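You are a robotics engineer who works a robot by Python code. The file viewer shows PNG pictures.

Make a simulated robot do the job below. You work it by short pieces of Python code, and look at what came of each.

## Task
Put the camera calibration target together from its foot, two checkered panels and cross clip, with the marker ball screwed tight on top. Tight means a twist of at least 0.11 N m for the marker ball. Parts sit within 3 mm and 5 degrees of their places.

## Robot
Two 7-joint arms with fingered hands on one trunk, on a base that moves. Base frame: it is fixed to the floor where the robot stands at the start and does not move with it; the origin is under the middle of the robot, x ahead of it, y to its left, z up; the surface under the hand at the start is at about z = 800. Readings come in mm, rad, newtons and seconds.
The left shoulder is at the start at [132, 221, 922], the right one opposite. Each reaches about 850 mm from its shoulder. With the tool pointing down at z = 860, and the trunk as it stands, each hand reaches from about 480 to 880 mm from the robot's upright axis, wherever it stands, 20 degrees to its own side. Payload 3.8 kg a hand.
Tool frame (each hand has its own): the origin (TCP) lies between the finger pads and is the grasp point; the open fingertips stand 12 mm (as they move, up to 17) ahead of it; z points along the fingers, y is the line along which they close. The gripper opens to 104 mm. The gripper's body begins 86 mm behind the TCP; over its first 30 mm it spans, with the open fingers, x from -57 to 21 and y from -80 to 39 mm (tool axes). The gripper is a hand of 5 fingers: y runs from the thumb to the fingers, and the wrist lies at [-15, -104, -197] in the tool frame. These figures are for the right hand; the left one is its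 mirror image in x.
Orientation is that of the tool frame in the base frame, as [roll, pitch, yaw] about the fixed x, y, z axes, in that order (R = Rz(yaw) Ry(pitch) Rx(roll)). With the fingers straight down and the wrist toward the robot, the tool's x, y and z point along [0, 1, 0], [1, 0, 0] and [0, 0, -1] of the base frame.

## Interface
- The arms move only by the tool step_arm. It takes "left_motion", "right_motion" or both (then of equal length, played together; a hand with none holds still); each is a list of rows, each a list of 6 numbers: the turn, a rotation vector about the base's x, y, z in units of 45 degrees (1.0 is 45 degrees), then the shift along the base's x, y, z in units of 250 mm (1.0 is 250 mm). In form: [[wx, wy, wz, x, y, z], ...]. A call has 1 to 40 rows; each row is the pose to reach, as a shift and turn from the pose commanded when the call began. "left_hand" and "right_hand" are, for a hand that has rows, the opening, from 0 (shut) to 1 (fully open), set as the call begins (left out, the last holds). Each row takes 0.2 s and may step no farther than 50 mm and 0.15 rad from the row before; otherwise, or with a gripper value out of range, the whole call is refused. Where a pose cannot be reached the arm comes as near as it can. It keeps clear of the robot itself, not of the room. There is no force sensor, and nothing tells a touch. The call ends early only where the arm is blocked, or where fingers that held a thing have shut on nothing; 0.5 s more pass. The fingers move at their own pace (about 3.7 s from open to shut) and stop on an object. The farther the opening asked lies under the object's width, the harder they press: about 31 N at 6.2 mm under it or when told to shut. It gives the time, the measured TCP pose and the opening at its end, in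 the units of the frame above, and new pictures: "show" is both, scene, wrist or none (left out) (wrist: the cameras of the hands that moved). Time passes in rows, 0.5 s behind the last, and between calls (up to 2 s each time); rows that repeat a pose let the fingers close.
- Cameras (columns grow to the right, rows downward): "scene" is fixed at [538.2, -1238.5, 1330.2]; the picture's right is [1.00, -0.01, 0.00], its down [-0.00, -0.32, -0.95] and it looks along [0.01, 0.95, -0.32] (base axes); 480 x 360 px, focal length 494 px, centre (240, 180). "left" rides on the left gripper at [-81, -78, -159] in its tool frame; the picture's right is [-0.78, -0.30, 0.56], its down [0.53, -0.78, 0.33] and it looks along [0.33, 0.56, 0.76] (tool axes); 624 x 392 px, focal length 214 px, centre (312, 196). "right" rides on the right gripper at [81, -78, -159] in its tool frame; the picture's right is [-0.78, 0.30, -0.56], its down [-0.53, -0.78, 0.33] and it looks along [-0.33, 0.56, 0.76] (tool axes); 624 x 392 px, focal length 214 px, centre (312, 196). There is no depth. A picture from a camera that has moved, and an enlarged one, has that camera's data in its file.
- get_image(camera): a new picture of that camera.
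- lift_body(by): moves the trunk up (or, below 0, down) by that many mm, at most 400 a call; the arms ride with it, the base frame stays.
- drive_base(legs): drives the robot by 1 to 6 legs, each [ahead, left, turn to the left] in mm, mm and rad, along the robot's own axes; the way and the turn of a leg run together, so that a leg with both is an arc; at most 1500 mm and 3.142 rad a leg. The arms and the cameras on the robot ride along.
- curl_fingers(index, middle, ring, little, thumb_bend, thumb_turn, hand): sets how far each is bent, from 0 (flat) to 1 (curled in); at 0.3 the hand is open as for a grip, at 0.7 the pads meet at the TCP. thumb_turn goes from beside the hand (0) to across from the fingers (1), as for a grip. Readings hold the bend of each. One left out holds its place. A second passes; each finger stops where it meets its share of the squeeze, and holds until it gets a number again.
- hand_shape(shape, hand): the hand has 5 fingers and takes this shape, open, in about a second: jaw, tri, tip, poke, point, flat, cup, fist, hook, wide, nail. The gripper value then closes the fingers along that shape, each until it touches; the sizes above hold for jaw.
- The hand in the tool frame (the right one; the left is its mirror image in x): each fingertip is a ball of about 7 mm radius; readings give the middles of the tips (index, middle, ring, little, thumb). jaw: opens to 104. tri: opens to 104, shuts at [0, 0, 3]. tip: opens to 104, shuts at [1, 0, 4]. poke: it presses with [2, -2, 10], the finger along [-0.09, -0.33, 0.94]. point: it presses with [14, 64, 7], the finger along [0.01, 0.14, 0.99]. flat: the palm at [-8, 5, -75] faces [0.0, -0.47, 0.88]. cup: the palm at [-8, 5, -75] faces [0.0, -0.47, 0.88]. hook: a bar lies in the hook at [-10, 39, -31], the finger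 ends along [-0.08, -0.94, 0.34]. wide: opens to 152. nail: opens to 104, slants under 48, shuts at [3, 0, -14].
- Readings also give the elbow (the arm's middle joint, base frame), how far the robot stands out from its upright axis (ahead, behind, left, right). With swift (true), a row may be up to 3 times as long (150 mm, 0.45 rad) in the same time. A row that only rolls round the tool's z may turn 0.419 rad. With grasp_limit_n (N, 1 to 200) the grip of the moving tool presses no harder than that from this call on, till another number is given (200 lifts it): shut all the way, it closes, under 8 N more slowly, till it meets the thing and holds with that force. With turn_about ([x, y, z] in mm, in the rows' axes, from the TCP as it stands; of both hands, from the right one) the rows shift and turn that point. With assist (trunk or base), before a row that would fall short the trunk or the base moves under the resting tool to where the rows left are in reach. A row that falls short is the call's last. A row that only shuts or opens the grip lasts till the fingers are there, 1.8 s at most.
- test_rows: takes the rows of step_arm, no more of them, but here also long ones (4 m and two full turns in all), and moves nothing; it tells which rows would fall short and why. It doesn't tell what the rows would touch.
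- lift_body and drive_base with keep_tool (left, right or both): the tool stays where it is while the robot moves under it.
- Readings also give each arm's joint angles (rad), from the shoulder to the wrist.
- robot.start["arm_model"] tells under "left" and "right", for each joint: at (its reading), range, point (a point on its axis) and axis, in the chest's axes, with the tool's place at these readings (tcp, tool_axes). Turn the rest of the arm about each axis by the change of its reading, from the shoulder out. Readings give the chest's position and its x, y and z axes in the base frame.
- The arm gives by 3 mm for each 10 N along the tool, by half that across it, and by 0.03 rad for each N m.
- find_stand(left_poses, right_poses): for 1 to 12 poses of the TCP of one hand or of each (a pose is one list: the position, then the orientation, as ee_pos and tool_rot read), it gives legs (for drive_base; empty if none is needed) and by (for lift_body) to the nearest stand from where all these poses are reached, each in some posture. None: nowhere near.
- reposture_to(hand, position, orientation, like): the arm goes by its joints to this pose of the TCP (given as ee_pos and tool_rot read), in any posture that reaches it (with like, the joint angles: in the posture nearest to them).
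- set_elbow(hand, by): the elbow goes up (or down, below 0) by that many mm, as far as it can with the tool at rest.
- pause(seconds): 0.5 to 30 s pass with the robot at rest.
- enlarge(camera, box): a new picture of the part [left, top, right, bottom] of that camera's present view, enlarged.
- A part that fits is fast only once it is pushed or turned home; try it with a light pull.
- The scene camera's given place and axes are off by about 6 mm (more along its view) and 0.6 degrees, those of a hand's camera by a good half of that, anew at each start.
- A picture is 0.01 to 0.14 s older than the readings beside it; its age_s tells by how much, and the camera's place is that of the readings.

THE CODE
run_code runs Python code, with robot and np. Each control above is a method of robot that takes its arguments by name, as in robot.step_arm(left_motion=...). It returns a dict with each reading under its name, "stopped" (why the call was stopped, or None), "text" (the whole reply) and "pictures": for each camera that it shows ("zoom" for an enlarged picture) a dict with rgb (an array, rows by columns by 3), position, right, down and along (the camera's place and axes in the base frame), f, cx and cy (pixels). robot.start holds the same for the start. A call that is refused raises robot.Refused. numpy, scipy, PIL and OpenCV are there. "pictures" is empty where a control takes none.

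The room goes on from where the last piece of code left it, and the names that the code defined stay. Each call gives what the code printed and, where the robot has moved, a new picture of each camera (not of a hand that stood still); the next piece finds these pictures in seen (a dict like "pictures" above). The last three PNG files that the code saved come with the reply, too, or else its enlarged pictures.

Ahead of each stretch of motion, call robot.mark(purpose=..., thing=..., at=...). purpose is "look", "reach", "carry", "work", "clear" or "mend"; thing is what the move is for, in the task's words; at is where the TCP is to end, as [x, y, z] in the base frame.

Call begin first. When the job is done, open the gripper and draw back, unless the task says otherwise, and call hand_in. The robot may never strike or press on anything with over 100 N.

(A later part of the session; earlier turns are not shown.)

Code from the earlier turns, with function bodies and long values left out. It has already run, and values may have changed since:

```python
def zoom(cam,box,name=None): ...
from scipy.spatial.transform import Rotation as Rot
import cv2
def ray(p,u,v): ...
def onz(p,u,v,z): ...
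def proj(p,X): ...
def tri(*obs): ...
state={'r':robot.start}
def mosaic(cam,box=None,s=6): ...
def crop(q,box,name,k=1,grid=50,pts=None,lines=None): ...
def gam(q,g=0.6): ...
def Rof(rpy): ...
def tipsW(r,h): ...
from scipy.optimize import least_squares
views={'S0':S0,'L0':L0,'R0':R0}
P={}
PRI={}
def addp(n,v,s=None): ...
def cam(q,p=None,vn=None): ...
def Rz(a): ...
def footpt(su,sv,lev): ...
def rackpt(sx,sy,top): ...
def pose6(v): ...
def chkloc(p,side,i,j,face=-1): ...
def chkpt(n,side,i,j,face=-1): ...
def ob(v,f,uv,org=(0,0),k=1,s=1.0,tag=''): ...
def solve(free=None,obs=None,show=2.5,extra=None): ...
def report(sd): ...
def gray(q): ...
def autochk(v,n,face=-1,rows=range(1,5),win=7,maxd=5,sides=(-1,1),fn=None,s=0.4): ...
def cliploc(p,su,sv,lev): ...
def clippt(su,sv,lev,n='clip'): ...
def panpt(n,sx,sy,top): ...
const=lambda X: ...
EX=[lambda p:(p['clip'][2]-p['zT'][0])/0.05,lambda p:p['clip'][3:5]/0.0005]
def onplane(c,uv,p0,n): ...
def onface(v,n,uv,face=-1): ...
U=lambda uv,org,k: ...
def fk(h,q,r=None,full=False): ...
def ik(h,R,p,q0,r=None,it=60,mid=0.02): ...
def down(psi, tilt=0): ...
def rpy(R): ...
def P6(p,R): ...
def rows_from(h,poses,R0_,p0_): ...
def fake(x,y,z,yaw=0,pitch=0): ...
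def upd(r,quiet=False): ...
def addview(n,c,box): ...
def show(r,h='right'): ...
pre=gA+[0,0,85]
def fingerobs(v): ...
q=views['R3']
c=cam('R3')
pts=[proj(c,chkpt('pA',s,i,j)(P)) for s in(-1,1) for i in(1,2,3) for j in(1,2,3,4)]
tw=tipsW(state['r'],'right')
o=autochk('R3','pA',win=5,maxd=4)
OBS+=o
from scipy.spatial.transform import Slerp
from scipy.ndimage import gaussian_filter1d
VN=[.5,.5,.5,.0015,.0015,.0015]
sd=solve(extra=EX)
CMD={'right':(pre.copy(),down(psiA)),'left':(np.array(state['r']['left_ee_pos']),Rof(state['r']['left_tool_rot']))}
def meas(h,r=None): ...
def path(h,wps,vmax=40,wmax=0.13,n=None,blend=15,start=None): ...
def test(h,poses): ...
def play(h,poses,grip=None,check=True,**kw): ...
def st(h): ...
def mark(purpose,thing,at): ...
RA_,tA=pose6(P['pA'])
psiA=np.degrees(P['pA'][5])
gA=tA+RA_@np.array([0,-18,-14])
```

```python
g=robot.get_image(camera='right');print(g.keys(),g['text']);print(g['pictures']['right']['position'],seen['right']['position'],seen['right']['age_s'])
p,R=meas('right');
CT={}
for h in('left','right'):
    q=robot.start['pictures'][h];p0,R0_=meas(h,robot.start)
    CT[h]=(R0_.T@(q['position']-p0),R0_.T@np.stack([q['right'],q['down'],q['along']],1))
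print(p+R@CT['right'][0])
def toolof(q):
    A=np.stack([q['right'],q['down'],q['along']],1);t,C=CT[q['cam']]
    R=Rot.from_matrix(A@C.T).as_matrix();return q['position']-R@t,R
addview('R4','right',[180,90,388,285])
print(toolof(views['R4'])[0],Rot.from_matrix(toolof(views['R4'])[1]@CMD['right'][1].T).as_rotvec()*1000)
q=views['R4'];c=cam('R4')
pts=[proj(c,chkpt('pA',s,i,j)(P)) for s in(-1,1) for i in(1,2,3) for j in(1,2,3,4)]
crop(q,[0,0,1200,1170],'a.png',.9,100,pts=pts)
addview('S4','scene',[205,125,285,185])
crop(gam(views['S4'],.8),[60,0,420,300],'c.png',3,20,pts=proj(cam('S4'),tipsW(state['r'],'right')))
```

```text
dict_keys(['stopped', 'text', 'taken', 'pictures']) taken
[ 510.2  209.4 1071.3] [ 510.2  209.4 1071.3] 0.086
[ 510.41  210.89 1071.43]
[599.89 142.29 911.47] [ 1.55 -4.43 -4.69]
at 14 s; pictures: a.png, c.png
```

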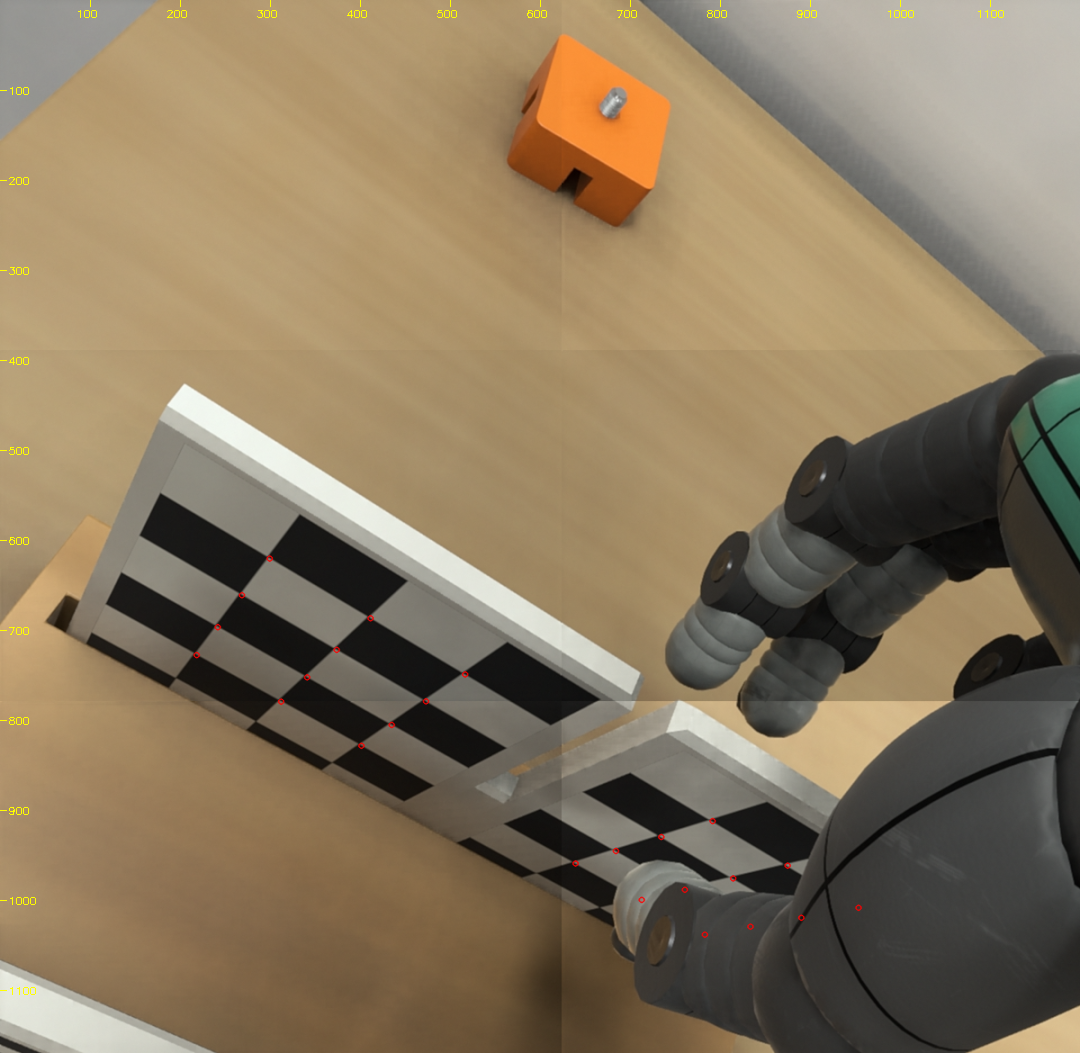

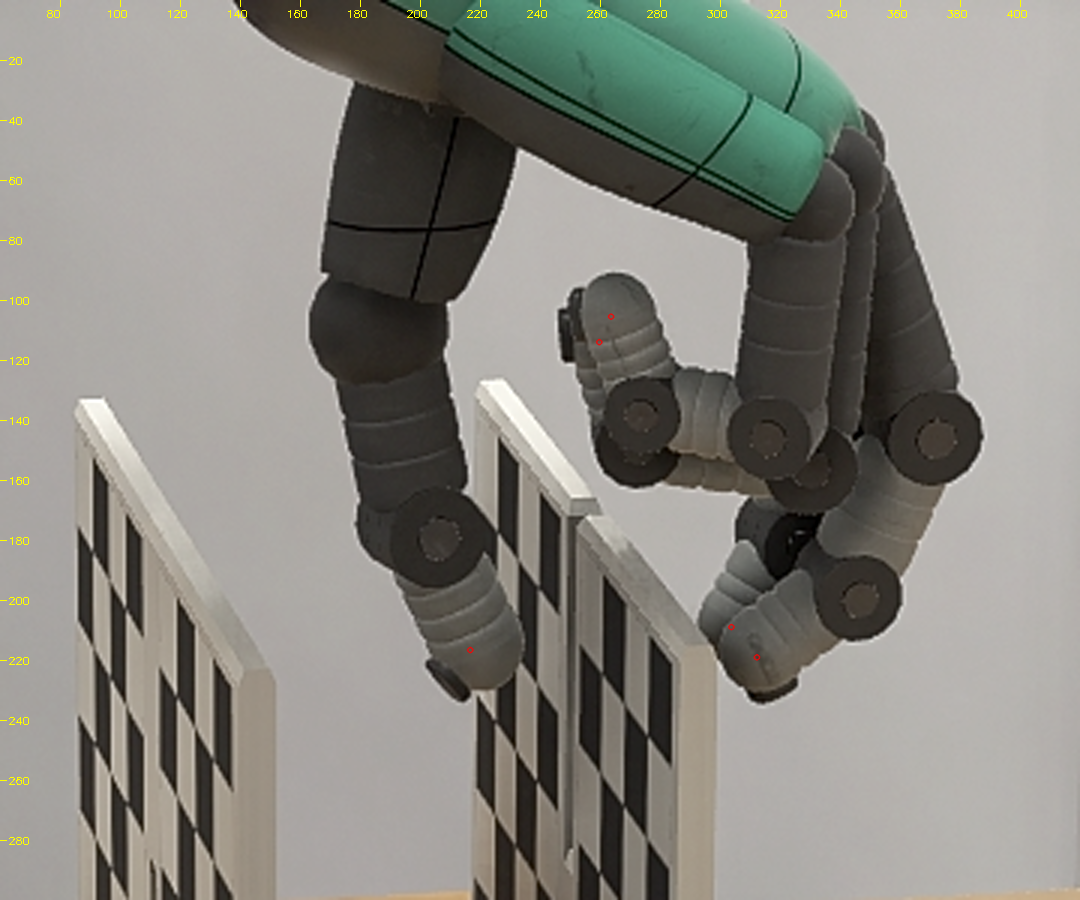

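```python
o=autochk('R4','pA',win=6,maxd=4,rows=range(1,6));print(len(o));OBS+=o
tw=tipsW(state['r'],'right')
for i,uv in((4,(478,645)),(1,(760,652)),(3,(616,312))): ob('S4',const(tw[i]),uv,(60,0),3,2.5,'tip')
for key,uv in {(-2,1,'s'):(575,167),(-2,-1,'s'):(594,178),(-2,1,'b'):(555,192),(-2,-1,'b'):(574,202),(0,0,'S'):(618,94)}.items(): ob('R4',clippt(*key),uv,(0,0),.9,1.2,'clip%s'%(key,))
sd=solve(extra=EX);report(sd)
def grip(h,v,**kw): return play(h,[CMD[h]],grip=v,check=False,**kw)
r=grip('right',0)
```

```text
21
rms 0.5734554226500401
  big L1 foot(1, 2, 1) [-0.   -2.22]
  big R3 clip(0, 0, 't') [-1.07  2.5 ]
c_scene [-1.5025  2.5058 -8.4063 -0.0037  0.0141 -0.0012] +- [1.5928 1.2887 2.7111 0.0009 0.0012 0.001 ]
c_left [ 0.151   4.3236 -1.0472  0.0023 -0.0018 -0.0012] +- [1.5685 1.5488 1.282  0.0022 0.0023 0.0024]
c_right [-0.7495  2.4157 -2.0289  0.0002 -0.0044 -0.0039] +- [1.6841 1.1309 0.5462 0.0013 0.0013 0.0013]
zT [800.9652] +- [0.784]
foot [ 631.2985 -278.857     0.5143] +- [0.6325 1.9655 0.0013]
footd [64.8579 22.7632  3.4657 11.8348] +- [0.1079 0.4412 0.0307 0.1258]
rack [562.8163 154.2687   0.1749] +- [0.4554 1.9867 0.0016]
rackd [54.6916 89.6477 28.9766] +- [0.1334 0.1566 0.3122]
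pA [597.1399 160.4567 926.3839  -0.0002  -0.0003   0.1751] +- [0.4315 1.9711 0.6464 0.0011 0.0012 0.0013]
pB [528.1854 148.2902 926.5002   0.0002  -0.0003   0.1747] +- [0.4209 1.9497 0.6441 0.0011 0.0014 0.0013]
chk [ 8.0005 16.9864  4.0586 16.99  ] +- [0.025  0.0235 0.1362 0.0335]
pand [79.9969  3.0816] +- [0.1186 0.078 ]
clip [812.4058 244.9639 800.9637  -0.0001  -0.       0.3905] +- [0.6516 2.113  0.7846 0.0005 0.0005 0.0032]
clipd [20.858  21.4348  3.3107 13.4726  8.2635] +- [0.0697 0.1776 0.0679 0.1585 0.2835]
cham [1.0122 2.2307] +- [0.1041 0.1677]
right t 15.6 pos [600.3 143.6 911.5] err [-0.24  1.18 -1.26] rot err mrad [ 2.59 -3.2  -5.67] w 0.2 
  tips [[9.5, 6.2, 4.0], [-8.9, 5.8, 3.4], [0.2, -7.7, 2.5]] q [1.426, -0.077, -1.618, 1.243, 0.73, -1.312, 1.395] chest [93.9, -75.9, 1215.0]
at 16 s; pictures: scene, right
```

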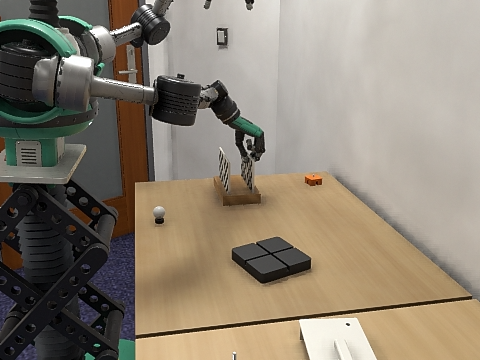

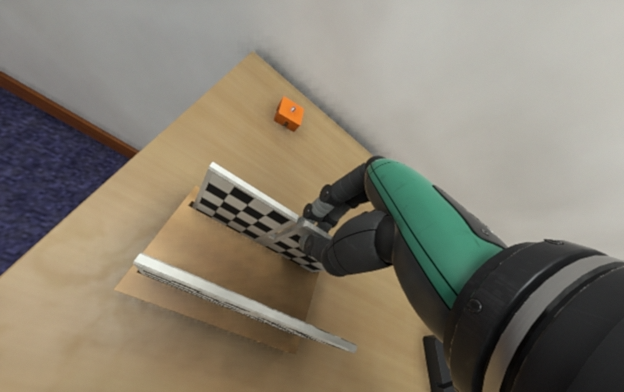

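```python
addview('R5','right',[180,155,388,285])
q=views['R5'];c=cam('R5')
pts=[proj(c,chkpt('pA',s,i,j)(P)) for s in(-1,1) for i in(1,2,3) for j in(1,2,3,4)]
crop(q,[0,0,1200,780],'a.png',1,100,pts=pts)
addview('S5','scene',[205,125,285,185])
crop(gam(views['S5'],.8),[60,0,420,300],'c.png',3,20,pts=proj(cam('S5'),tipsW(state['r'],'right')))
print(state['r']['right_bend'])
```

```text
[0.7, 0.7, 0.99, 1.0, 0.69, 1.0]
at 16 s; pictures: a.png, c.png
```

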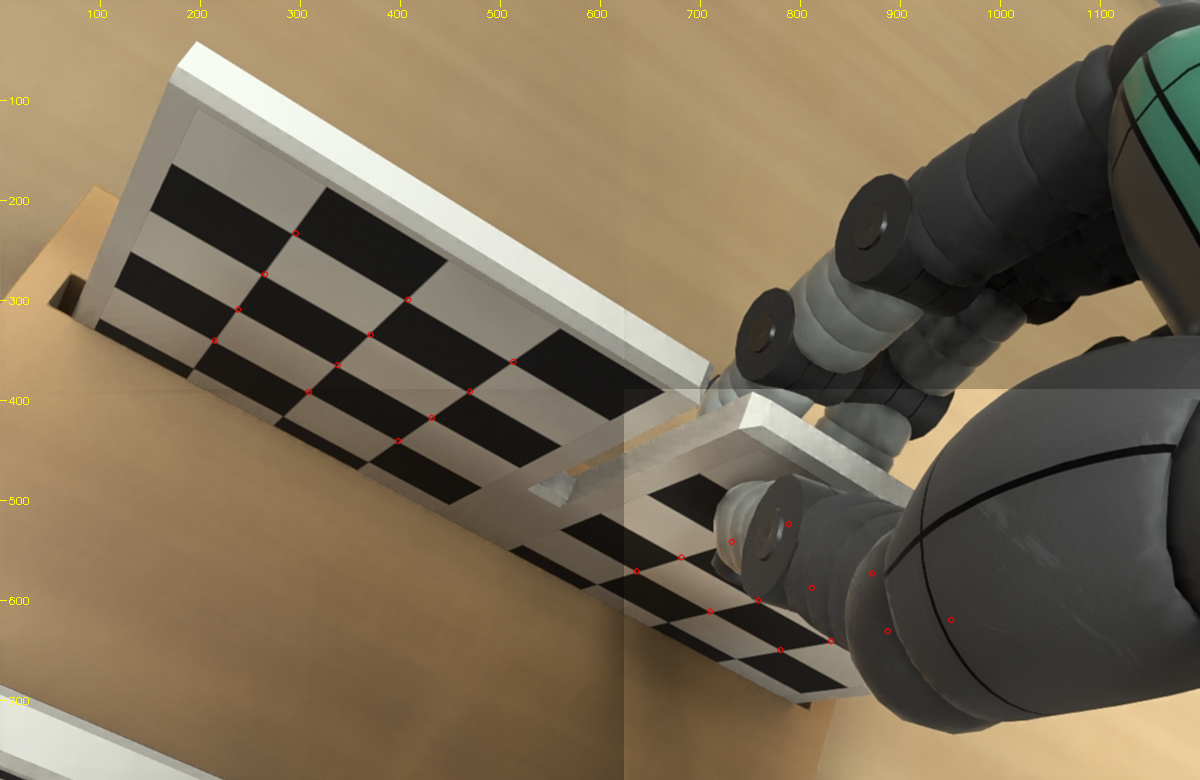

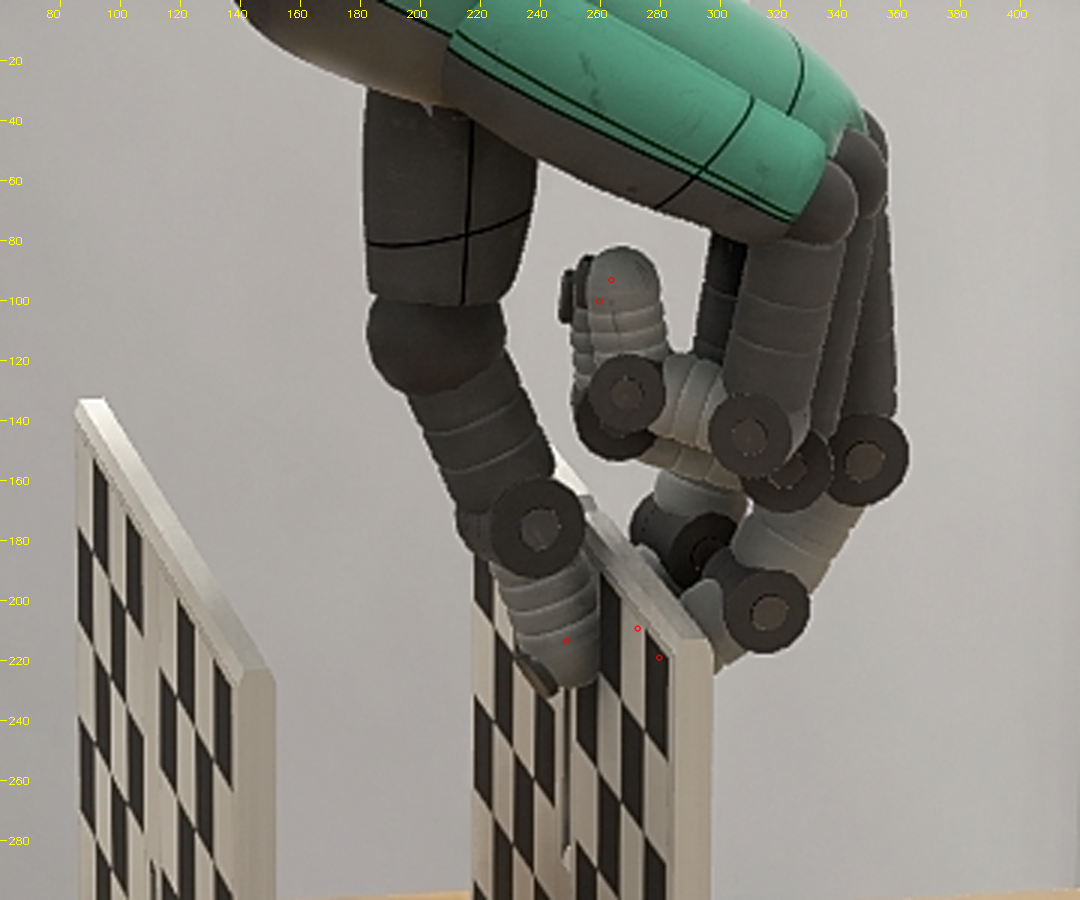

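```python
mark('carry','checkered panel with the slot on top',[640,-295,918])
r=play('right',path('right',[(gA+[0,0,50],down(psiA))],n=6))
addview('R6','right',[180,155,388,285]);addview('S6','scene',[205,125,285,185])
P['hA']=P['pA']+[0,0,50,0,0,0]
q=views['R6'];c=cam('R6')
pts=[proj(c,chkpt('hA',s,i,j)(P)) for s in(-1,1) for i in(1,2,3) for j in(1,2,3,4,5)]
crop(q,[0,0,1200,780],'a.png',1,100,pts=pts)
crop(gam(views['S6'],.8),[60,0,420,360],'c.png',2.5,20)
```

```text
right t 17.3 pos [600.8 143.1 962.2] err [ 0.26  0.68 -0.56] rot err mrad [ 0.28 -1.57  2.33] w 0.2 
  tips [[10.0, 4.6, 4.2], [-8.9, 5.8, 3.4], [0.2, -9.8, 3.3]] q [1.503, -0.059, -1.56, 1.293, 0.798, -1.382, 1.354] chest [93.7, -75.9, 1215.3]
at 17 s; pictures: scene, right, a.png, c.png
```

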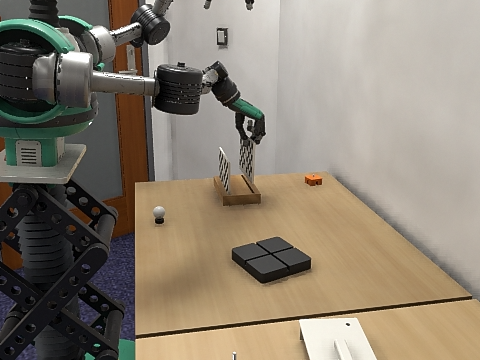

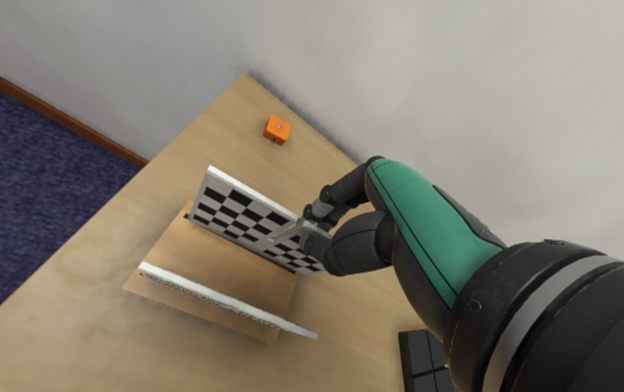

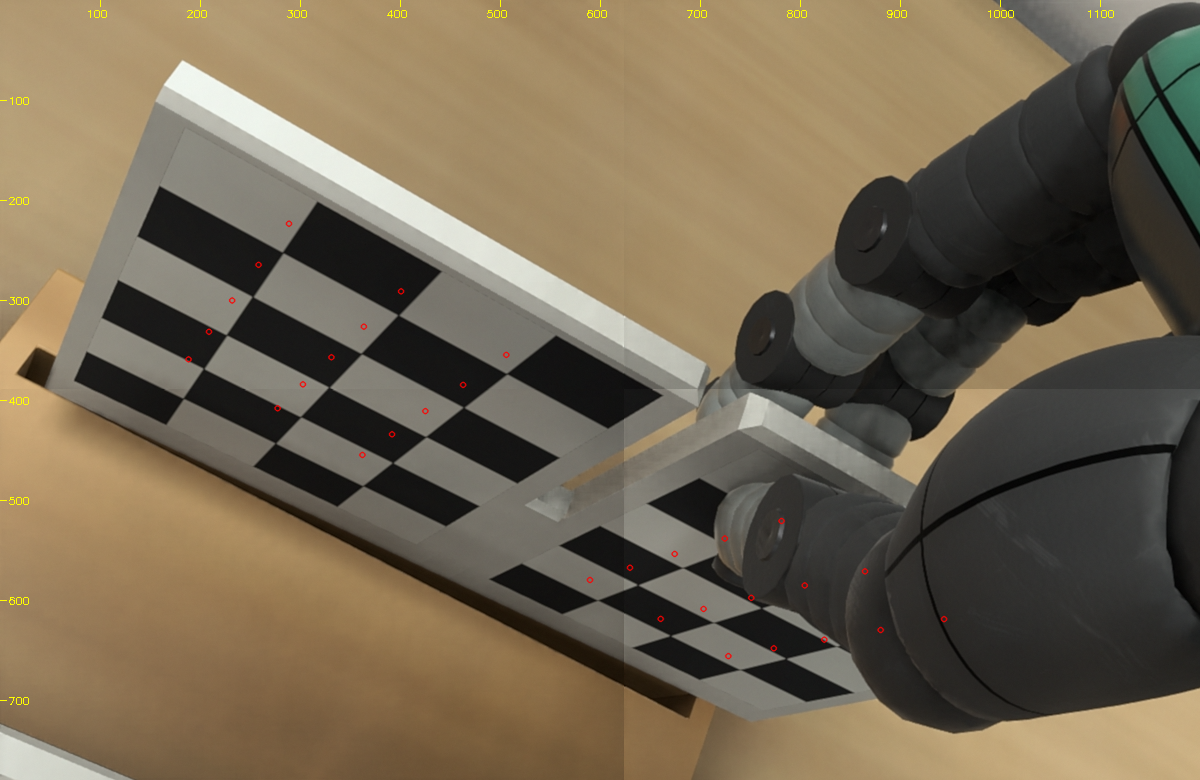

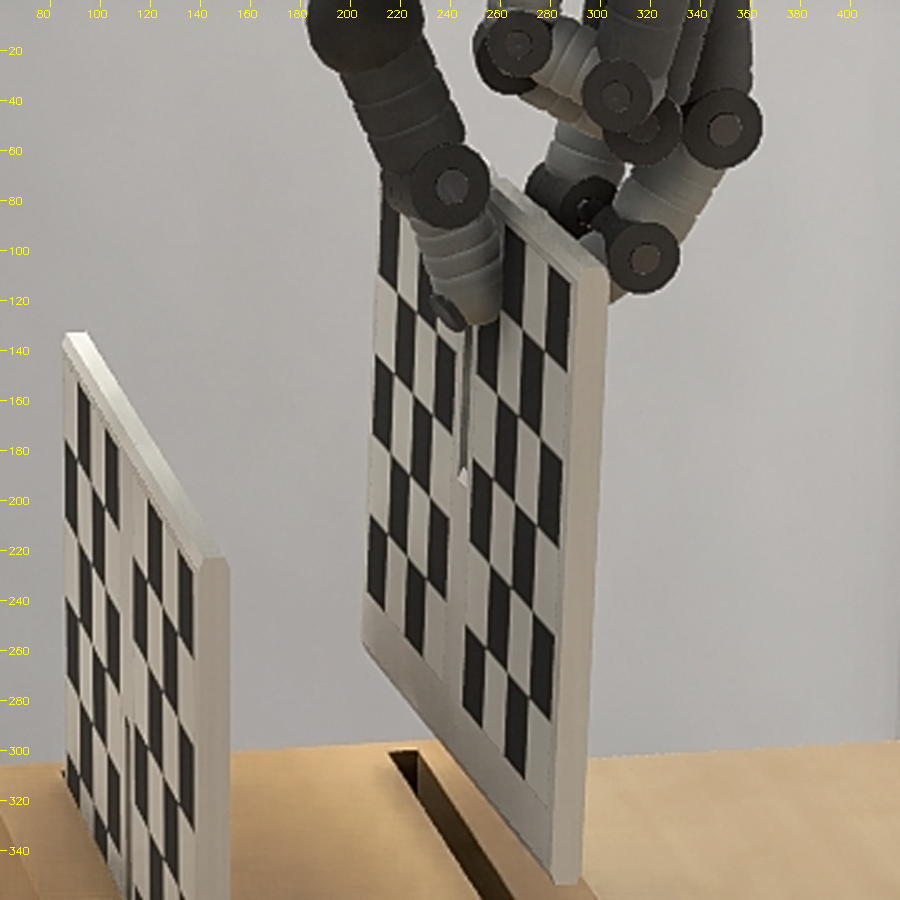

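```python
def mk(v,f,uv,org=(0,0),k=1,s=1.0,tag=''): return (v,f,np.array(org)+(np.array(uv,float)+0.5)/k,s,tag)
ini=[mk('R6',chkpt('hA',*k),uv) for k,uv in {(1,3,1):(283,252),(1,2,1):(399,315),(1,1,1):(507,373),(1,3,5):(184,398),(1,1,5):(363,486),(-1,1,5):(598,600),(-1,3,5):(740,669),(-1,2,4):(714,622)}.items()]
solve(['hA'],ini)
addp('panh',[120],[5])
def panbot(n,sx,sy,low):
    def f(p):
        R,t=pose6(p[n]);w,th=p['pand'];a,b=p['cham']
        return R@np.array([sx*(th-a*low),sy*w,-p['panh'][0]+b*(1-low)])+t
    return f
o=autochk('R6','hA',win=6,maxd=4,rows=range(1,6));print(len(o))
solve(['hA'],o)
o2=autochk('S6','hA',win=3,maxd=3,rows=range(1,6),s=.6);print(len(o2))
o3=[mk('S6',panbot('hA',-1,-1,1),(556,884),(60,0),2.5),mk('S6',panbot('hA',1,-1,1),(577,883),(60,0),2.5)]
P['hA6']=P['hA'].copy()
o=autochk('R6','hA6',win=6,maxd=4,rows=range(1,6));o2=autochk('S6','hA6',win=3,maxd=3,rows=range(1,6),s=1)
o3=[mk('S6',panbot('hA6',-1,-1,1),(556,884),(60,0),2.5),mk('S6',panbot('hA6',1,-1,1),(577,883),(60,0),2.5),mk('R6',rackpt(1,1,1),(58,268),s=1.5)]
OBS+=o+o2+o3
del P['hA']
sd=solve(extra=EX);report(sd)
def toolest(v):
    q=dict(views[v]);p=dict(P);p['c_'+q['cam']]=np.zeros(6)
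    return toolof(cam(v,p))
def inhand(v,n):
    pt,Rt=toolest(v);R,t=pose6(P[n]);return Rt.T@(t-pt),Rt.T@R
ih=inhand('R6','hA6');print(ih,toolest('R6')[0])
```

```text
rms 0.23308881164220227
22
rms 0.10596069372830069
25
rms 0.539166198904127
  big L1 foot(1, 2, 1) [-0.02 -2.2 ]
  big R3 clip(0, 0, 't') [-1.08  2.51]
c_scene [-1.4943  2.4505 -8.8969 -0.0038  0.0141 -0.0011] +- [1.5553 1.2641 2.6795 0.0009 0.0011 0.001 ]
c_left [-0.0001  4.5788 -0.972   0.0024 -0.0017 -0.0012] +- [1.5667 1.5512 1.2806 0.0022 0.0023 0.0024]
c_right [-0.9571  2.3351 -2.3061 -0.0001 -0.0038 -0.0033] +- [1.6756 1.1323 0.5264 0.0013 0.0012 0.0012]
zT [800.7794] +- [0.7693]
foot [ 631.3239 -278.7866    0.5142] +- [0.6262 1.9674 0.0013]
footd [64.8974 22.7813  3.4678 11.8385] +- [0.1044 0.4331 0.0307 0.1256]
rack [562.7848 154.5183   0.1752] +- [0.4525 1.9759 0.0015]
rackd [54.6812 89.6777 28.9784] +- [0.1288 0.1493 0.3108]
pA [597.1387 160.7003 926.2755  -0.0003  -0.0005   0.175 ] +- [0.4308 1.9643 0.642  0.001  0.0012 0.0012]
pB [528.1644 148.5365 926.3976   0.0001  -0.0005   0.1747] +- [0.4202 1.9422 0.6396 0.0011 0.0014 0.0012]
chk [ 7.9999 16.989   4.0376 16.9984] +- [0.0222 0.0225 0.1346 0.0316]
pand [80.0023  3.1005] +- [0.1159 0.0753]
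clip [812.5305 245.2148 800.7774  -0.0001  -0.       0.3904] +- [0.639  2.1023 0.7699 0.0005 0.0005 0.0032]
clipd [20.8674 21.4374  3.3117 13.477   8.2704] +- [0.0691 0.1776 0.0681 0.1586 0.2831]
cham [1.0322 2.2365] +- [0.1009 0.1674]
panh [119.8716] +- [0.4339]
hA6 [596.0467 159.544  977.1702  -0.0211   0.0364   0.2069] +- [0.4404 1.9687 0.6393 0.0015 0.0018 0.0018]
(array([ 19.09,  -0.79, -15.19]), array([[ 0.03,  1.  ,  0.02],
       [ 1.  , -0.03,  0.04],
       [ 0.04,  0.02, -1.  ]])) [600.2  140.88 962.  ]
at 17 s; pictures: none, as the robot has not moved
```

```python
def toolfor(ih,t,R):
    Rt=R@ih[1].T;return np.array(t,float)-Rt@ih[0],Rt
def foottop(): return np.array([*P['foot'][:2],P['zT'][0]+P['footd'][1]])
Rf=Rz(P['foot'][2])
w1=toolfor(ih,foottop()+[0,0,120+32],Rf);w2=toolfor(ih,foottop()+[0,0,120+6],Rf)
mark('carry','checkered panel with the slot on top',w2[0]-[0,0,18])
r=play('right',path('right',[w1,w2],vmax=36))
```

```text
right t 20.9 pos [ 641.1 -295.5  934.6] err [-0.15 -0.74  0.59] rot err mrad [-3.85  0.04 -3.95] w 0.2 
  tips [[8.7, 6.1, 3.7], [-8.9, 5.8, 3.4], [0.3, -7.5, 2.6]] q [1.452, 1.3, -1.593, 1.895, 1.25, -0.726, 0.351] chest [92.1, -76.7, 1215.6]
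at 21 s; pictures: scene, right
```

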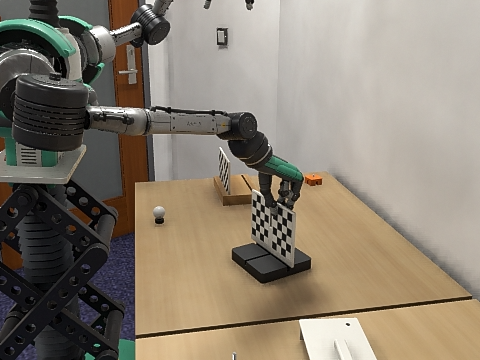

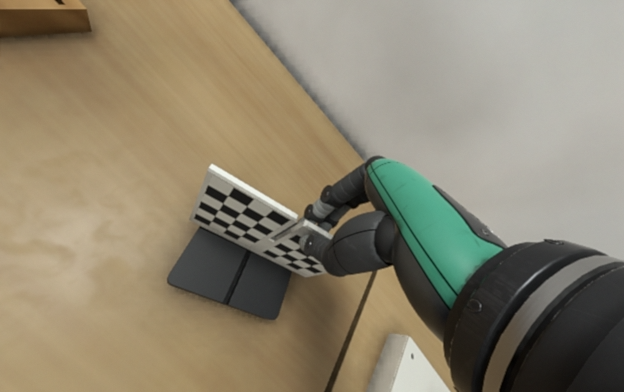

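```python
addview('R7','right',[160,160,368,355]);addview('S7','scene',[232,170,312,290])
def predict(n,v,ih):
    pt,Rt=toolest(v);P[n]=np.r_[pt+Rt@ih[0],rpy(Rt@ih[1])]
predict('hA7','R7',ih)
o=autochk('R7','hA7',win=6,maxd=5,rows=range(1,6));print(len(o))
solve(['hA7'],o)
def footloc(fn,n='foot'):
    return lambda p:Rz(p[n][2])@np.array(fn(*p['footd']))+np.array([*p[n][:2],p['zT'][0]])
def footedges(n='foot'):
    E={}
    for su in(-1,1):
        for sv in(-1,1):
            E['ou',su,sv]=(footloc(lambda a,h,g,d,su=su,sv=sv:[su*a,sv*(g+2),h],n),footloc(lambda a,h,g,d,su=su,sv=sv:[su*a,sv*(a-11),h],n))
            E['ov',su,sv]=(footloc(lambda a,h,g,d,su=su,sv=sv:[su*(g+2),sv*a,h],n),footloc(lambda a,h,g,d,su=su,sv=sv:[su*(a-11),sv*a,h],n))
            E['gu',su,sv]=(footloc(lambda a,h,g,d,su=su,sv=sv:[su*(g+2),sv*g,h],n),footloc(lambda a,h,g,d,su=su,sv=sv:[su*(a-2),sv*g,h],n))
            E['gv',su,sv]=(footloc(lambda a,h,g,d,su=su,sv=sv:[su*g,sv*(g+2),h],n),footloc(lambda a,h,g,d,su=su,sv=sv:[su*g,sv*(a-2),h],n))
    return E
FE=footedges()
def lines(v,E): c=cam(v);return [(proj(c,a(P)),proj(c,b(P))) for a,b in E]
def chkpts(v,n,face=-1): c=cam(v);return [proj(c,chkpt(n,s,i,j,face)(P)) for s in(-1,1) for i in(1,2,3) for j in(1,2,3,4,5)]
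crop(gam(views['R7']),[0,300,900,1000],'a.png',1.3,100,pts=chkpts('R7','hA7'),lines=lines('R7',[FE[k] for k in FE if k[1]==-1]))
crop(gam(views['S7']),[0,80,480,700],'b.png',2,50,pts=chkpts('S7','hA7'))
```

```text
15
rms 3.653080603904904
  big R7 hA7 -1 1 3 [-1.09 -3.65]
  big R7 hA7 1 1 1 [-0.36  3.54]
  big R7 hA7 1 1 2 [-1.65  1.84]
  big R7 hA7 1 1 3 [-2.7   0.32]
  big R7 hA7 1 1 4 [-3.67 -0.91]
  big R7 hA7 1 3 1 [ 2.2  -0.54]
  big R7 hA7 1 3 2 [ 1.35 -0.33]
at 21 s; pictures: a.png, b.png
```

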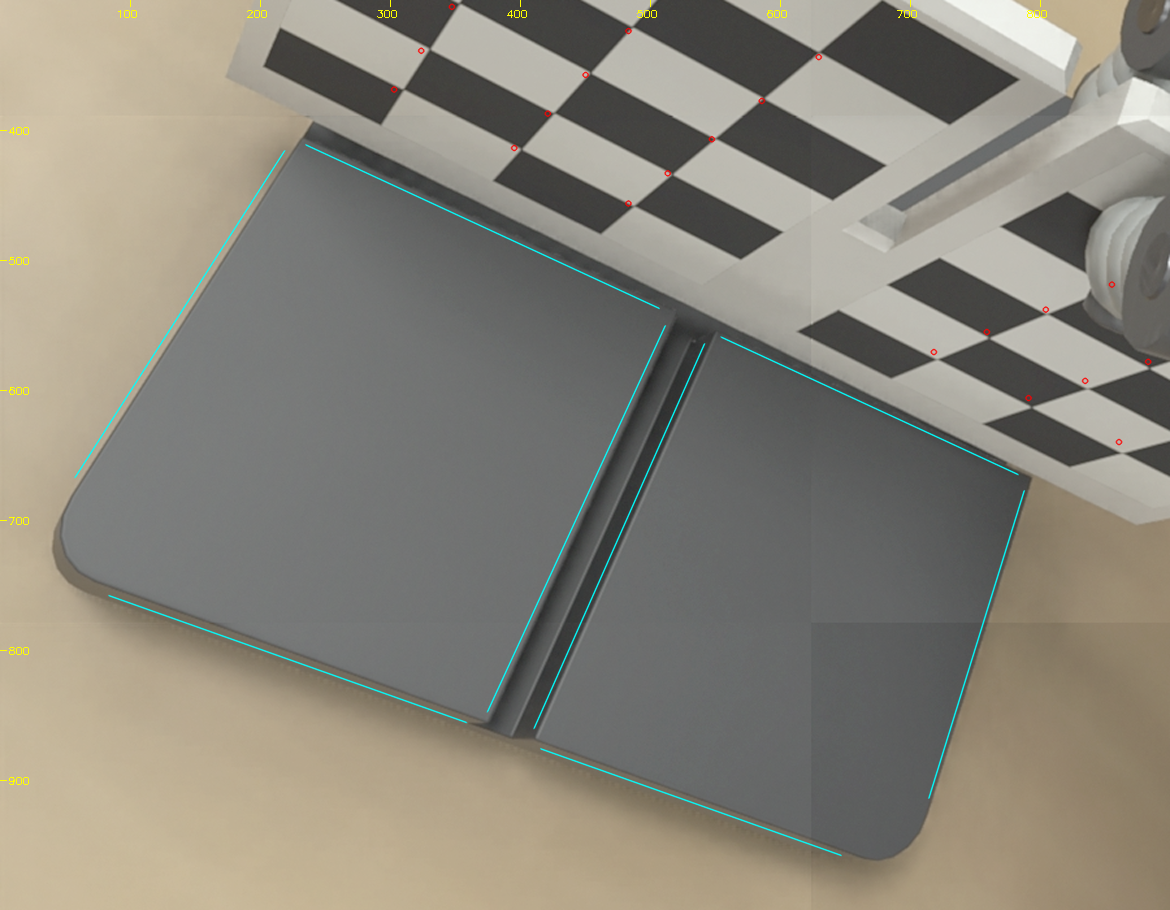

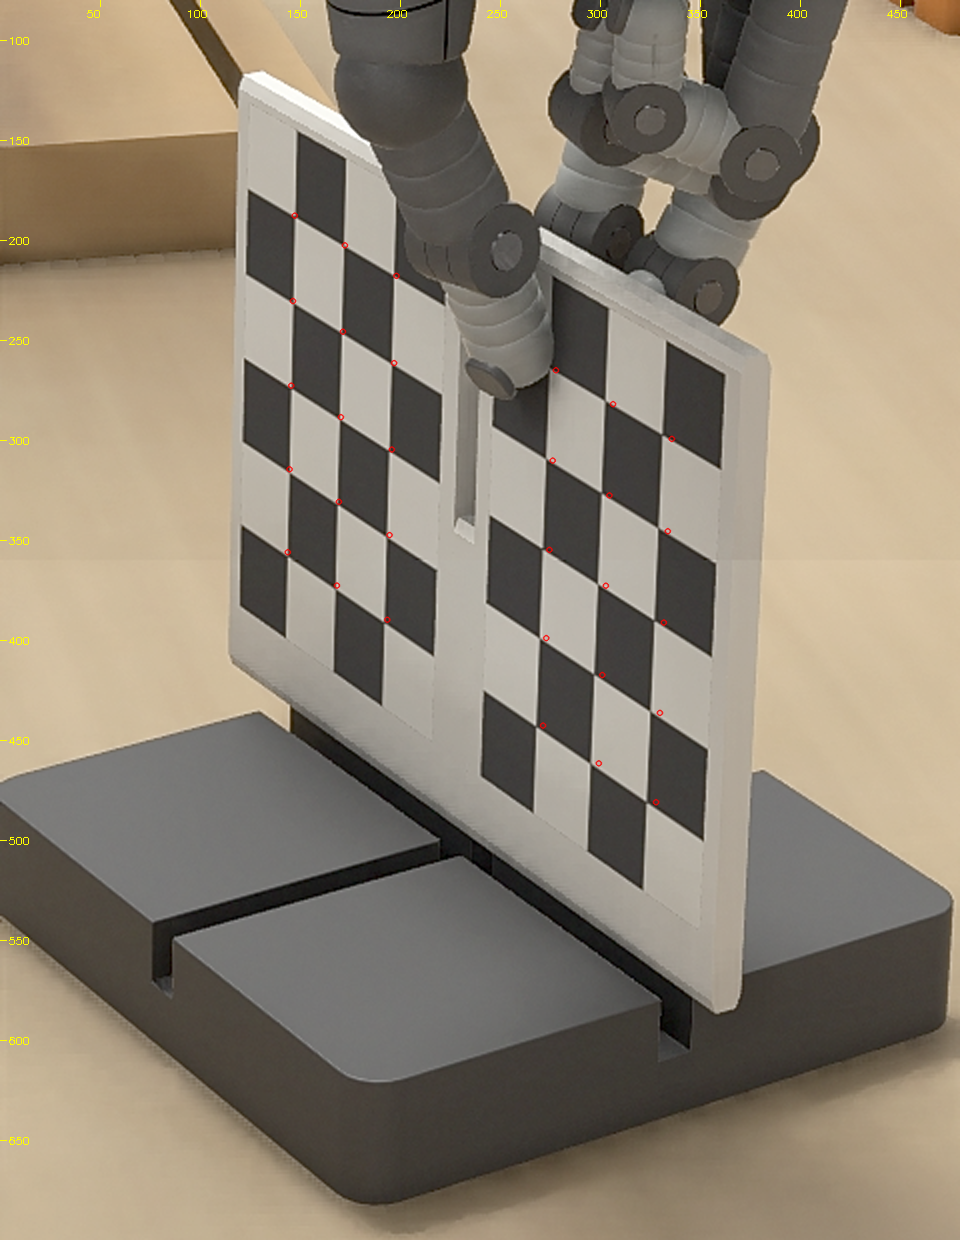

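```python
from scipy.ndimage import gaussian_filter,map_coordinates
def saddle(q):
    if 'sad' not in q:
        g=gray(q).astype(float);s=1.8
        q['sad']=gaussian_filter(g,s,order=(1,1))**2-gaussian_filter(g,s,order=(2,0))*gaussian_filter(g,s,order=(0,2))
    return q['sad']
def autochk(v,n,face=-1,rows=range(1,6),win=5,maxd=8,sides=(-1,1),s=0.5):
    q=views[v];c=cam(v);g=gray(q);out=[];S=saddle(q)
    for side in sides:
        for i in(1,2,3):
            for j in rows:
                f=chkpt(n,side,i,j,face);uv=proj(c,f(P));m=maxd+win+3
                if not(m<uv[0]<g.shape[1]-m and m<uv[1]<g.shape[0]-m): continue
                x,y=int(uv[0]),int(uv[1]);W=S[y-maxd:y+maxd+1,x-maxd:x+maxd+1]
                dy,dx=np.unravel_index(W.argmax(),W.shape)
                w0=np.float32([[[x+dx-maxd,y+dy-maxd]]])
                w=cv2.cornerSubPix(g,w0.copy(),(win,win),(-1,-1),(3,50,0.001))[0,0]
                if np.linalg.norm(w-w0[0,0])>1.8 or np.linalg.norm(w-w0[0,0])==0: continue
                w=w+0.5;vals=[]
                for di,dj in((.25,.25),(-.25,-.25),(.25,-.25),(-.25,.25)):
                    e=proj(c,chkpt(n,side,i+di,j+dj,face)(P))-uv+w
                    vals.append(float(g[int(np.clip(e[1],0,g.shape[0]-1)),int(np.clip(e[0],0,g.shape[1]-1))]))
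                a,b=vals[:2],vals[2:]
                con=max(min(a)-max(b),min(b)-max(a))
                if con<25 or max(abs(a[0]-a[1]),abs(b[0]-b[1]))>0.35*con: continue
                out.append((v,f,w.astype(float),s,'%s %d %d %d'%(n,side,i,j)))
    return out
def edgeobs(v,e,n=6,rad=3,t0=0.08,t1=0.92,s=0.6,tag='edge',sign=0,minc=1.2,img=None):
    # returns point observations that slide along the edge
    q=views[v];c=cam(v);g=(255*(gray(q)/255.)**0.6) if img is None else img
    A,B=proj(c,e[0](P)),proj(c,e[1](P));d=(B-A)/np.linalg.norm(B-A);nr=np.array([-d[1],d[0]]);out=[]
    L=min(6,np.linalg.norm(B-A)*(t1-t0)/n/2)
    for t in np.linspace(t0,t1,n):
        m=A+(B-A)*t;ks=np.arange(-rad-3,rad+3.01,.25)
        G=m+ks[:,None,None]*nr+np.linspace(-L,L,9)[None,:,None]*d
        if G.min()<1 or G[...,0].max()>g.shape[1]-1 or G[...,1].max()>g.shape[0]-1: continue
        pr=map_coordinates(g,[G[...,1]-.5,G[...,0]-.5],order=1).mean(1)
        dv=gaussian_filter1d(pr,3,order=1)*4;dv=np.abs(dv) if sign==0 else dv*sign
        dv[:12]=0;dv[-12:]=0;i=dv.argmax()
        if dv[i]<minc or i<=12 or i>=len(ks)-13: continue
        k=ks[i]+.25*.5*(dv[i-1]-dv[i+1])/(dv[i-1]-2*dv[i]+dv[i+1])
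        out.append((v,e,m+k*nr,s,tag))
    return out
def solve(free=None,obs=None,show=3,extra=None):
    obs=OBS if obs is None else obs
    free=list(P) if free is None else free
    sl={};i=0
    for n in free: sl[n]=slice(i,i+len(P[n]));i+=len(P[n])
    x0=np.concatenate([P[n] for n in free])
    class Spy(dict):
        def __getitem__(s,k): s.used.add(k);return dict.__getitem__(s,k)
    def one(o,p,c):
        v,f,uv,s,_=o
        if isinstance(f,tuple):
            A,B=proj(c,f[0](p)),proj(c,f[1](p));d=(B-A)/np.linalg.norm(B-A)
            return np.array([((A-uv)@np.array([-d[1],d[0]]))/s,0])
        if getattr(f,'raw',False): return np.array([f(p,c,uv)/s,0])
        return (proj(c,f(p))-uv)/s
    dep={n:[] for n in free};cs={v:cam(v) for v in set(o[0] for o in obs)}
    for k,o in enumerate(obs):
        sp=Spy(P);sp.used={'c_'+views[o[0]]['cam'],'v_'+o[0]};one(o,sp,cs[o[0]])
        for n in sp.used:
            if n in dep: dep[n].append(k)
    def unp(x):
        p=dict(P)
        for n in free:p[n]=x[sl[n]]
        return p
    def part(p,ks):
        cs={v:cam(v,p) for v in set(obs[k][0] for k in ks)}
        return np.array([one(obs[k],p,cs[obs[k][0]]) for k in ks]).reshape(-1,2)
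    def tail(p): return np.concatenate([np.zeros(0)]+[(p[n]-PRI[n][0])/PRI[n][1] for n in free if n in PRI]+[np.atleast_1d(e(p)) for e in (extra or [])])
    allk=range(len(obs))
    def res(x): p=unp(x);return np.r_[part(p,allk).ravel(),tail(p)]
    def jac(x):
        p=unp(x);b=part(p,allk);t=tail(p);J=np.zeros((b.size+len(t),len(x)))
        for n in free:
            ks=np.array(dep[n],int)
            for j in range(sl[n].start,sl[n].stop):
                y=x.copy();y[j]+=1e-6;p=unp(y)
                if len(ks):
                    d=(part(p,ks)-b[ks])/1e-6;J[2*ks,j]=d[:,0];J[2*ks+1,j]=d[:,1]
                J[b.size:,j]=(tail(p)-t)/1e-6
        return J
    s=least_squares(res,x0,jac,x_scale='jac',loss='soft_l1',f_scale=2,max_nfev=60,ftol=1e-7)
    P.update({n:s.x[sl[n]].copy() for n in free})
    C=np.linalg.pinv(s.jac.T@s.jac);sd=np.sqrt(np.diag(C));state['cov']=(C,sl)
    r=s.fun[:2*len(obs)].reshape(-1,2)
    print('rms',round(np.sqrt((r**2).mean()),2),'n',len(obs))
    if show:
        for o,e in zip(obs,r):
            if np.linalg.norm(e)>show: print('  big',o[0],o[4],e*o[3])
    return {n:sd[sl[n]] for n in free}
def report(sd,names=None):
    with np.printoptions(precision=4):
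        for n in names or sd:
            if names or not n.startswith('v_'): print(n,P[n],'+-',sd[n])
o=autochk('R7','hA7',maxd=12);o2=autochk('S7','hA7',win=4,maxd=6);print(len(o),len(o2))
OBS+=o+o2
for key,uv in {(-2,1,0):(489,721),(-2,-1,0):(535,738),(-1,-1,0):(718,333),(-1,1,0):(676,312),(-1,2,0):(303,137)}.items(): ob('R7',footpt(*key),uv,(0,300),1.3,1.2,'foot%s'%(key,))
sd=solve(extra=EX)
new=[]
for k in FE:
    if k[1]==-1 and k!=('gv',-1,-1) and k[0]!='ou': new+=edgeobs('R7',FE[k],tag=str(k))
    new+=edgeobs('S0',FE[k],n=4,rad=2,tag=str(k),s=.5)
    if k[0] in('gu','gv'): new+=edgeobs('R2',FE[k],n=3,rad=2,tag=str(k),s=.8)
OBS+=new
sd=solve(extra=EX);report(sd,['c_scene','c_right','zT','foot','footd','hA7','v_R7'])
def relfoot(n,extra_yaw=0,f='foot'):
    R,t=pose6(P[n]);F=Rz(P[f][2]+extra_yaw);o=np.array([*P[f][:2],P['zT'][0]+P['footd'][1]])
    print(n,'bottom (across,along,up):',*[F.T@(t+R@np.array([0,s,-120])-o) for s in(-65,0,65)],'top',F.T@(t-o),'rot mrad',Rot.from_matrix(F.T@R).as_rotvec()*1000)
relfoot('hA7');print(inhand('R7','hA7'))
crop(gam(views['R7']),[0,300,900,1000],'a.png',1.3,100,pts=chkpts('R7','hA7')+[x[2] for x in new if x[0]=='R7'],lines=lines('R7',[FE[k] for k in FE if k[1]==-1]))
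```

```text
23 29
rms 0.52 n 426
  big R3 clip(0, 0, 't') [-1.08  2.52]
rms 0.5 n 544
  big R3 clip(0, 0, 't') [-1.07  2.54]
c_scene [-0.635   2.436  -6.6405 -0.0036  0.0135 -0.0012] +- [1.3024 0.8322 2.1074 0.0006 0.0009 0.0006]
c_right [-2.2725  1.3749 -2.8102  0.0003 -0.0042 -0.0041] +- [1.2066 0.9284 0.4764 0.0011 0.001  0.0011]
zT [800.4807] +- [0.6283]
foot [ 631.3416 -277.1735    0.5147] +- [0.5078 1.4412 0.0011]
footd [64.9203 23.0167  3.4341 11.9068] +- [0.0767 0.2965 0.0197 0.1151]
hA7 [ 632.0414 -277.728   948.5962   -0.0136    0.0127    0.4931] +- [0.4992 1.4261 0.5658 0.0008 0.0012 0.0012]
v_R7 [ 0.0176  0.0197 -0.5643  0.0015 -0.0011 -0.0005] +- [0.3729 0.3904 0.4141 0.0011 0.001  0.0009]
hA7 bottom (across,along,up): [ -2.61 -67.4    6.  ] [-1.22 -2.42  5.12] [ 0.17 62.56  4.24] top [  0.34  -0.83 125.1 ] rot mrad [-13.44  12.82 -21.5 ]
(array([ 20.75,   0.1 , -14.84]), array([[ 0.01,  1.  ,  0.03],
       [ 1.  , -0.02,  0.05],
       [ 0.05,  0.03, -1.  ]]))
at 21 s; pictures: a.png
```

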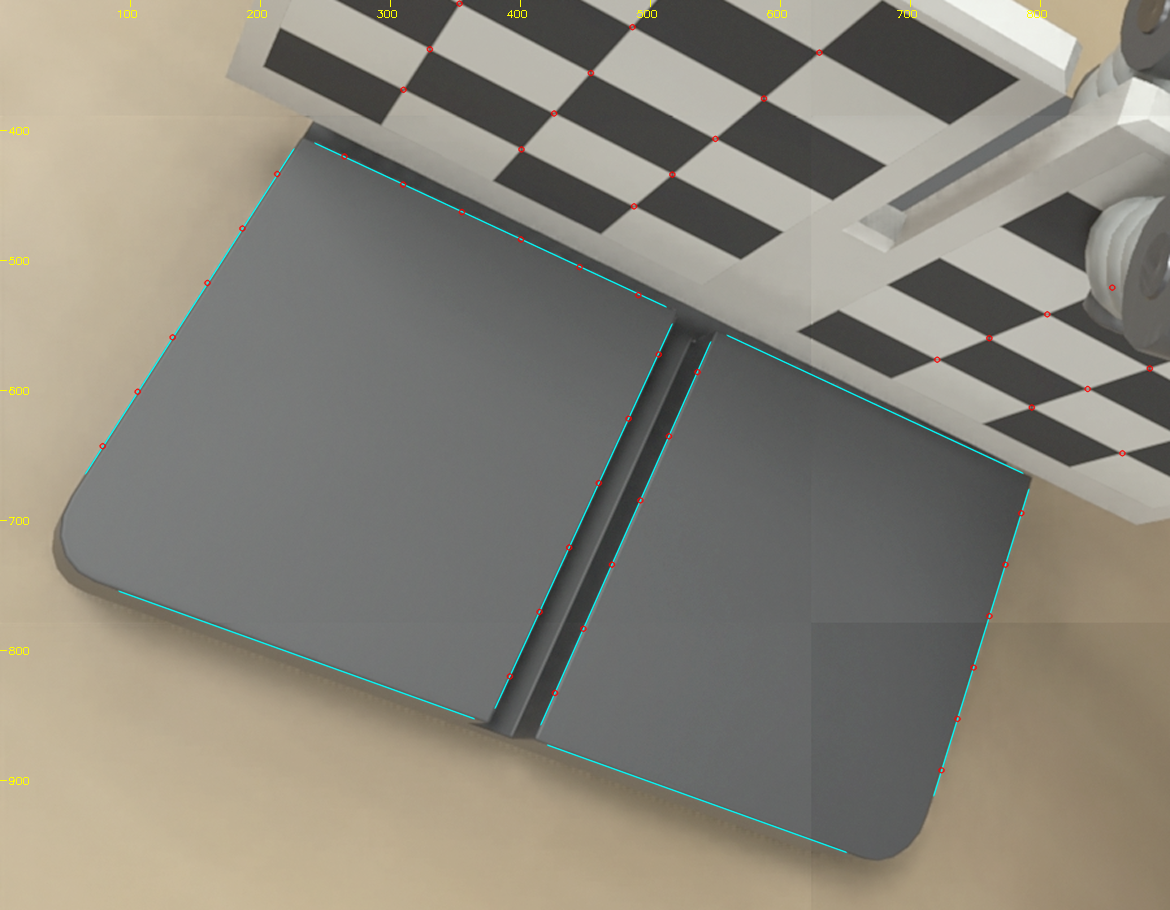

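```python
def corrected(h,n,t_goal,R_goal,base=None):
    R,t=pose6(P[n]);D=R_goal@R.T;p,Rt=base or CMD[h]
    return np.array(t_goal)+D@(p-t),D@Rt
cnt=[7]
def measure_panel(ih,extra_yaw=0,sface=-1,fkeys=None,sbox=[232,170,312,290],f='foot',rbox=[160,160,368,355],pic=True):
    cnt[0]+=1;k=cnt[0];rv,sv,n='R%d'%k,'S%d'%k,'h%d'%k
    addview(rv,'right',rbox);addview(sv,'scene',sbox)
    predict(n,rv,ih)
    o=autochk(rv,n,maxd=12);solve([n],o,show=0)
    o=autochk(rv,n,maxd=5);o2=autochk(sv,n,win=4,maxd=7,face=sface);print(len(o),len(o2))
    solve([n,'v_'+rv],o+o2,show=0)
    E=footedges(f)
    for rad in(6,2.5):
        e=sum([edgeobs(rv,E[k_],tag=str(k_),rad=rad) for k_ in fkeys],[])
        solve([n,'v_'+rv],o+o2+e,show=0 if rad>3 else 3)
    relfoot(n,extra_yaw,f);state['last']=o+o2+e
    if pic:
        crop(gam(views[rv]),[0,0,1100,1050],'a.png',1,100,pts=chkpts(rv,n)+[x[2] for x in e],lines=lines(rv,[E[k_] for k_ in fkeys]))
        s=views[sv]['rgb'].shape;crop(gam(views[sv]),[0,0,s[1],s[0]],'b.png',1.6,50,pts=chkpts(sv,n,sface),lines=lines(sv,[E[k_] for k_ in E if k_[0][0]=='o']))
    ih=inhand(rv,n);print('in hand',ih[0],Rot.from_matrix(ih[1]@down(0)).as_rotvec()*1000)
    return n,ih
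ih=inhand('R7','hA7')
w=corrected('right','hA7',foottop()+[0,0,121.8],Rz(P['foot'][2]))
r=play('right',path('right',[w],n=3))
FKA=[('ov',-1,1),('ov',-1,-1),('gu',-1,1),('gu',-1,-1),('gv',-1,1)]
n,ih=measure_panel(ih,fkeys=FKA)
```

```text
right t 21.7 pos [ 641.4 -293.6  928.7] err [ 0.42  0.14 -1.75] rot err mrad [-2.41 -2.07 -2.86] w 0.2 
  tips [[8.7, 6.1, 3.7], [-8.9, 5.8, 3.4], [0.3, -7.5, 2.6]] q [1.436, 1.307, -1.595, 1.888, 1.276, -0.684, 0.307] chest [92.2, -76.7, 1215.6]
rms 0.08 n 23
23 29
rms 0.15 n 52
rms 0.25 n 58
rms 0.63 n 65
  big R8 ('ov', -1, 1) [-3.8  0. ]
h8 bottom (across,along,up): [ -1.83 -67.82   2.27] [-1.77 -2.82  2.07] [-1.7  62.17  1.87] top [ -2.    -2.45 122.07] rot mrad [-3.1  -1.96 -1.04]
in hand [ 20.76   0.06 -14.87] [ 52.06 -31.62 -14.9 ]
at 22 s; pictures: scene, right, a.png, b.png
```

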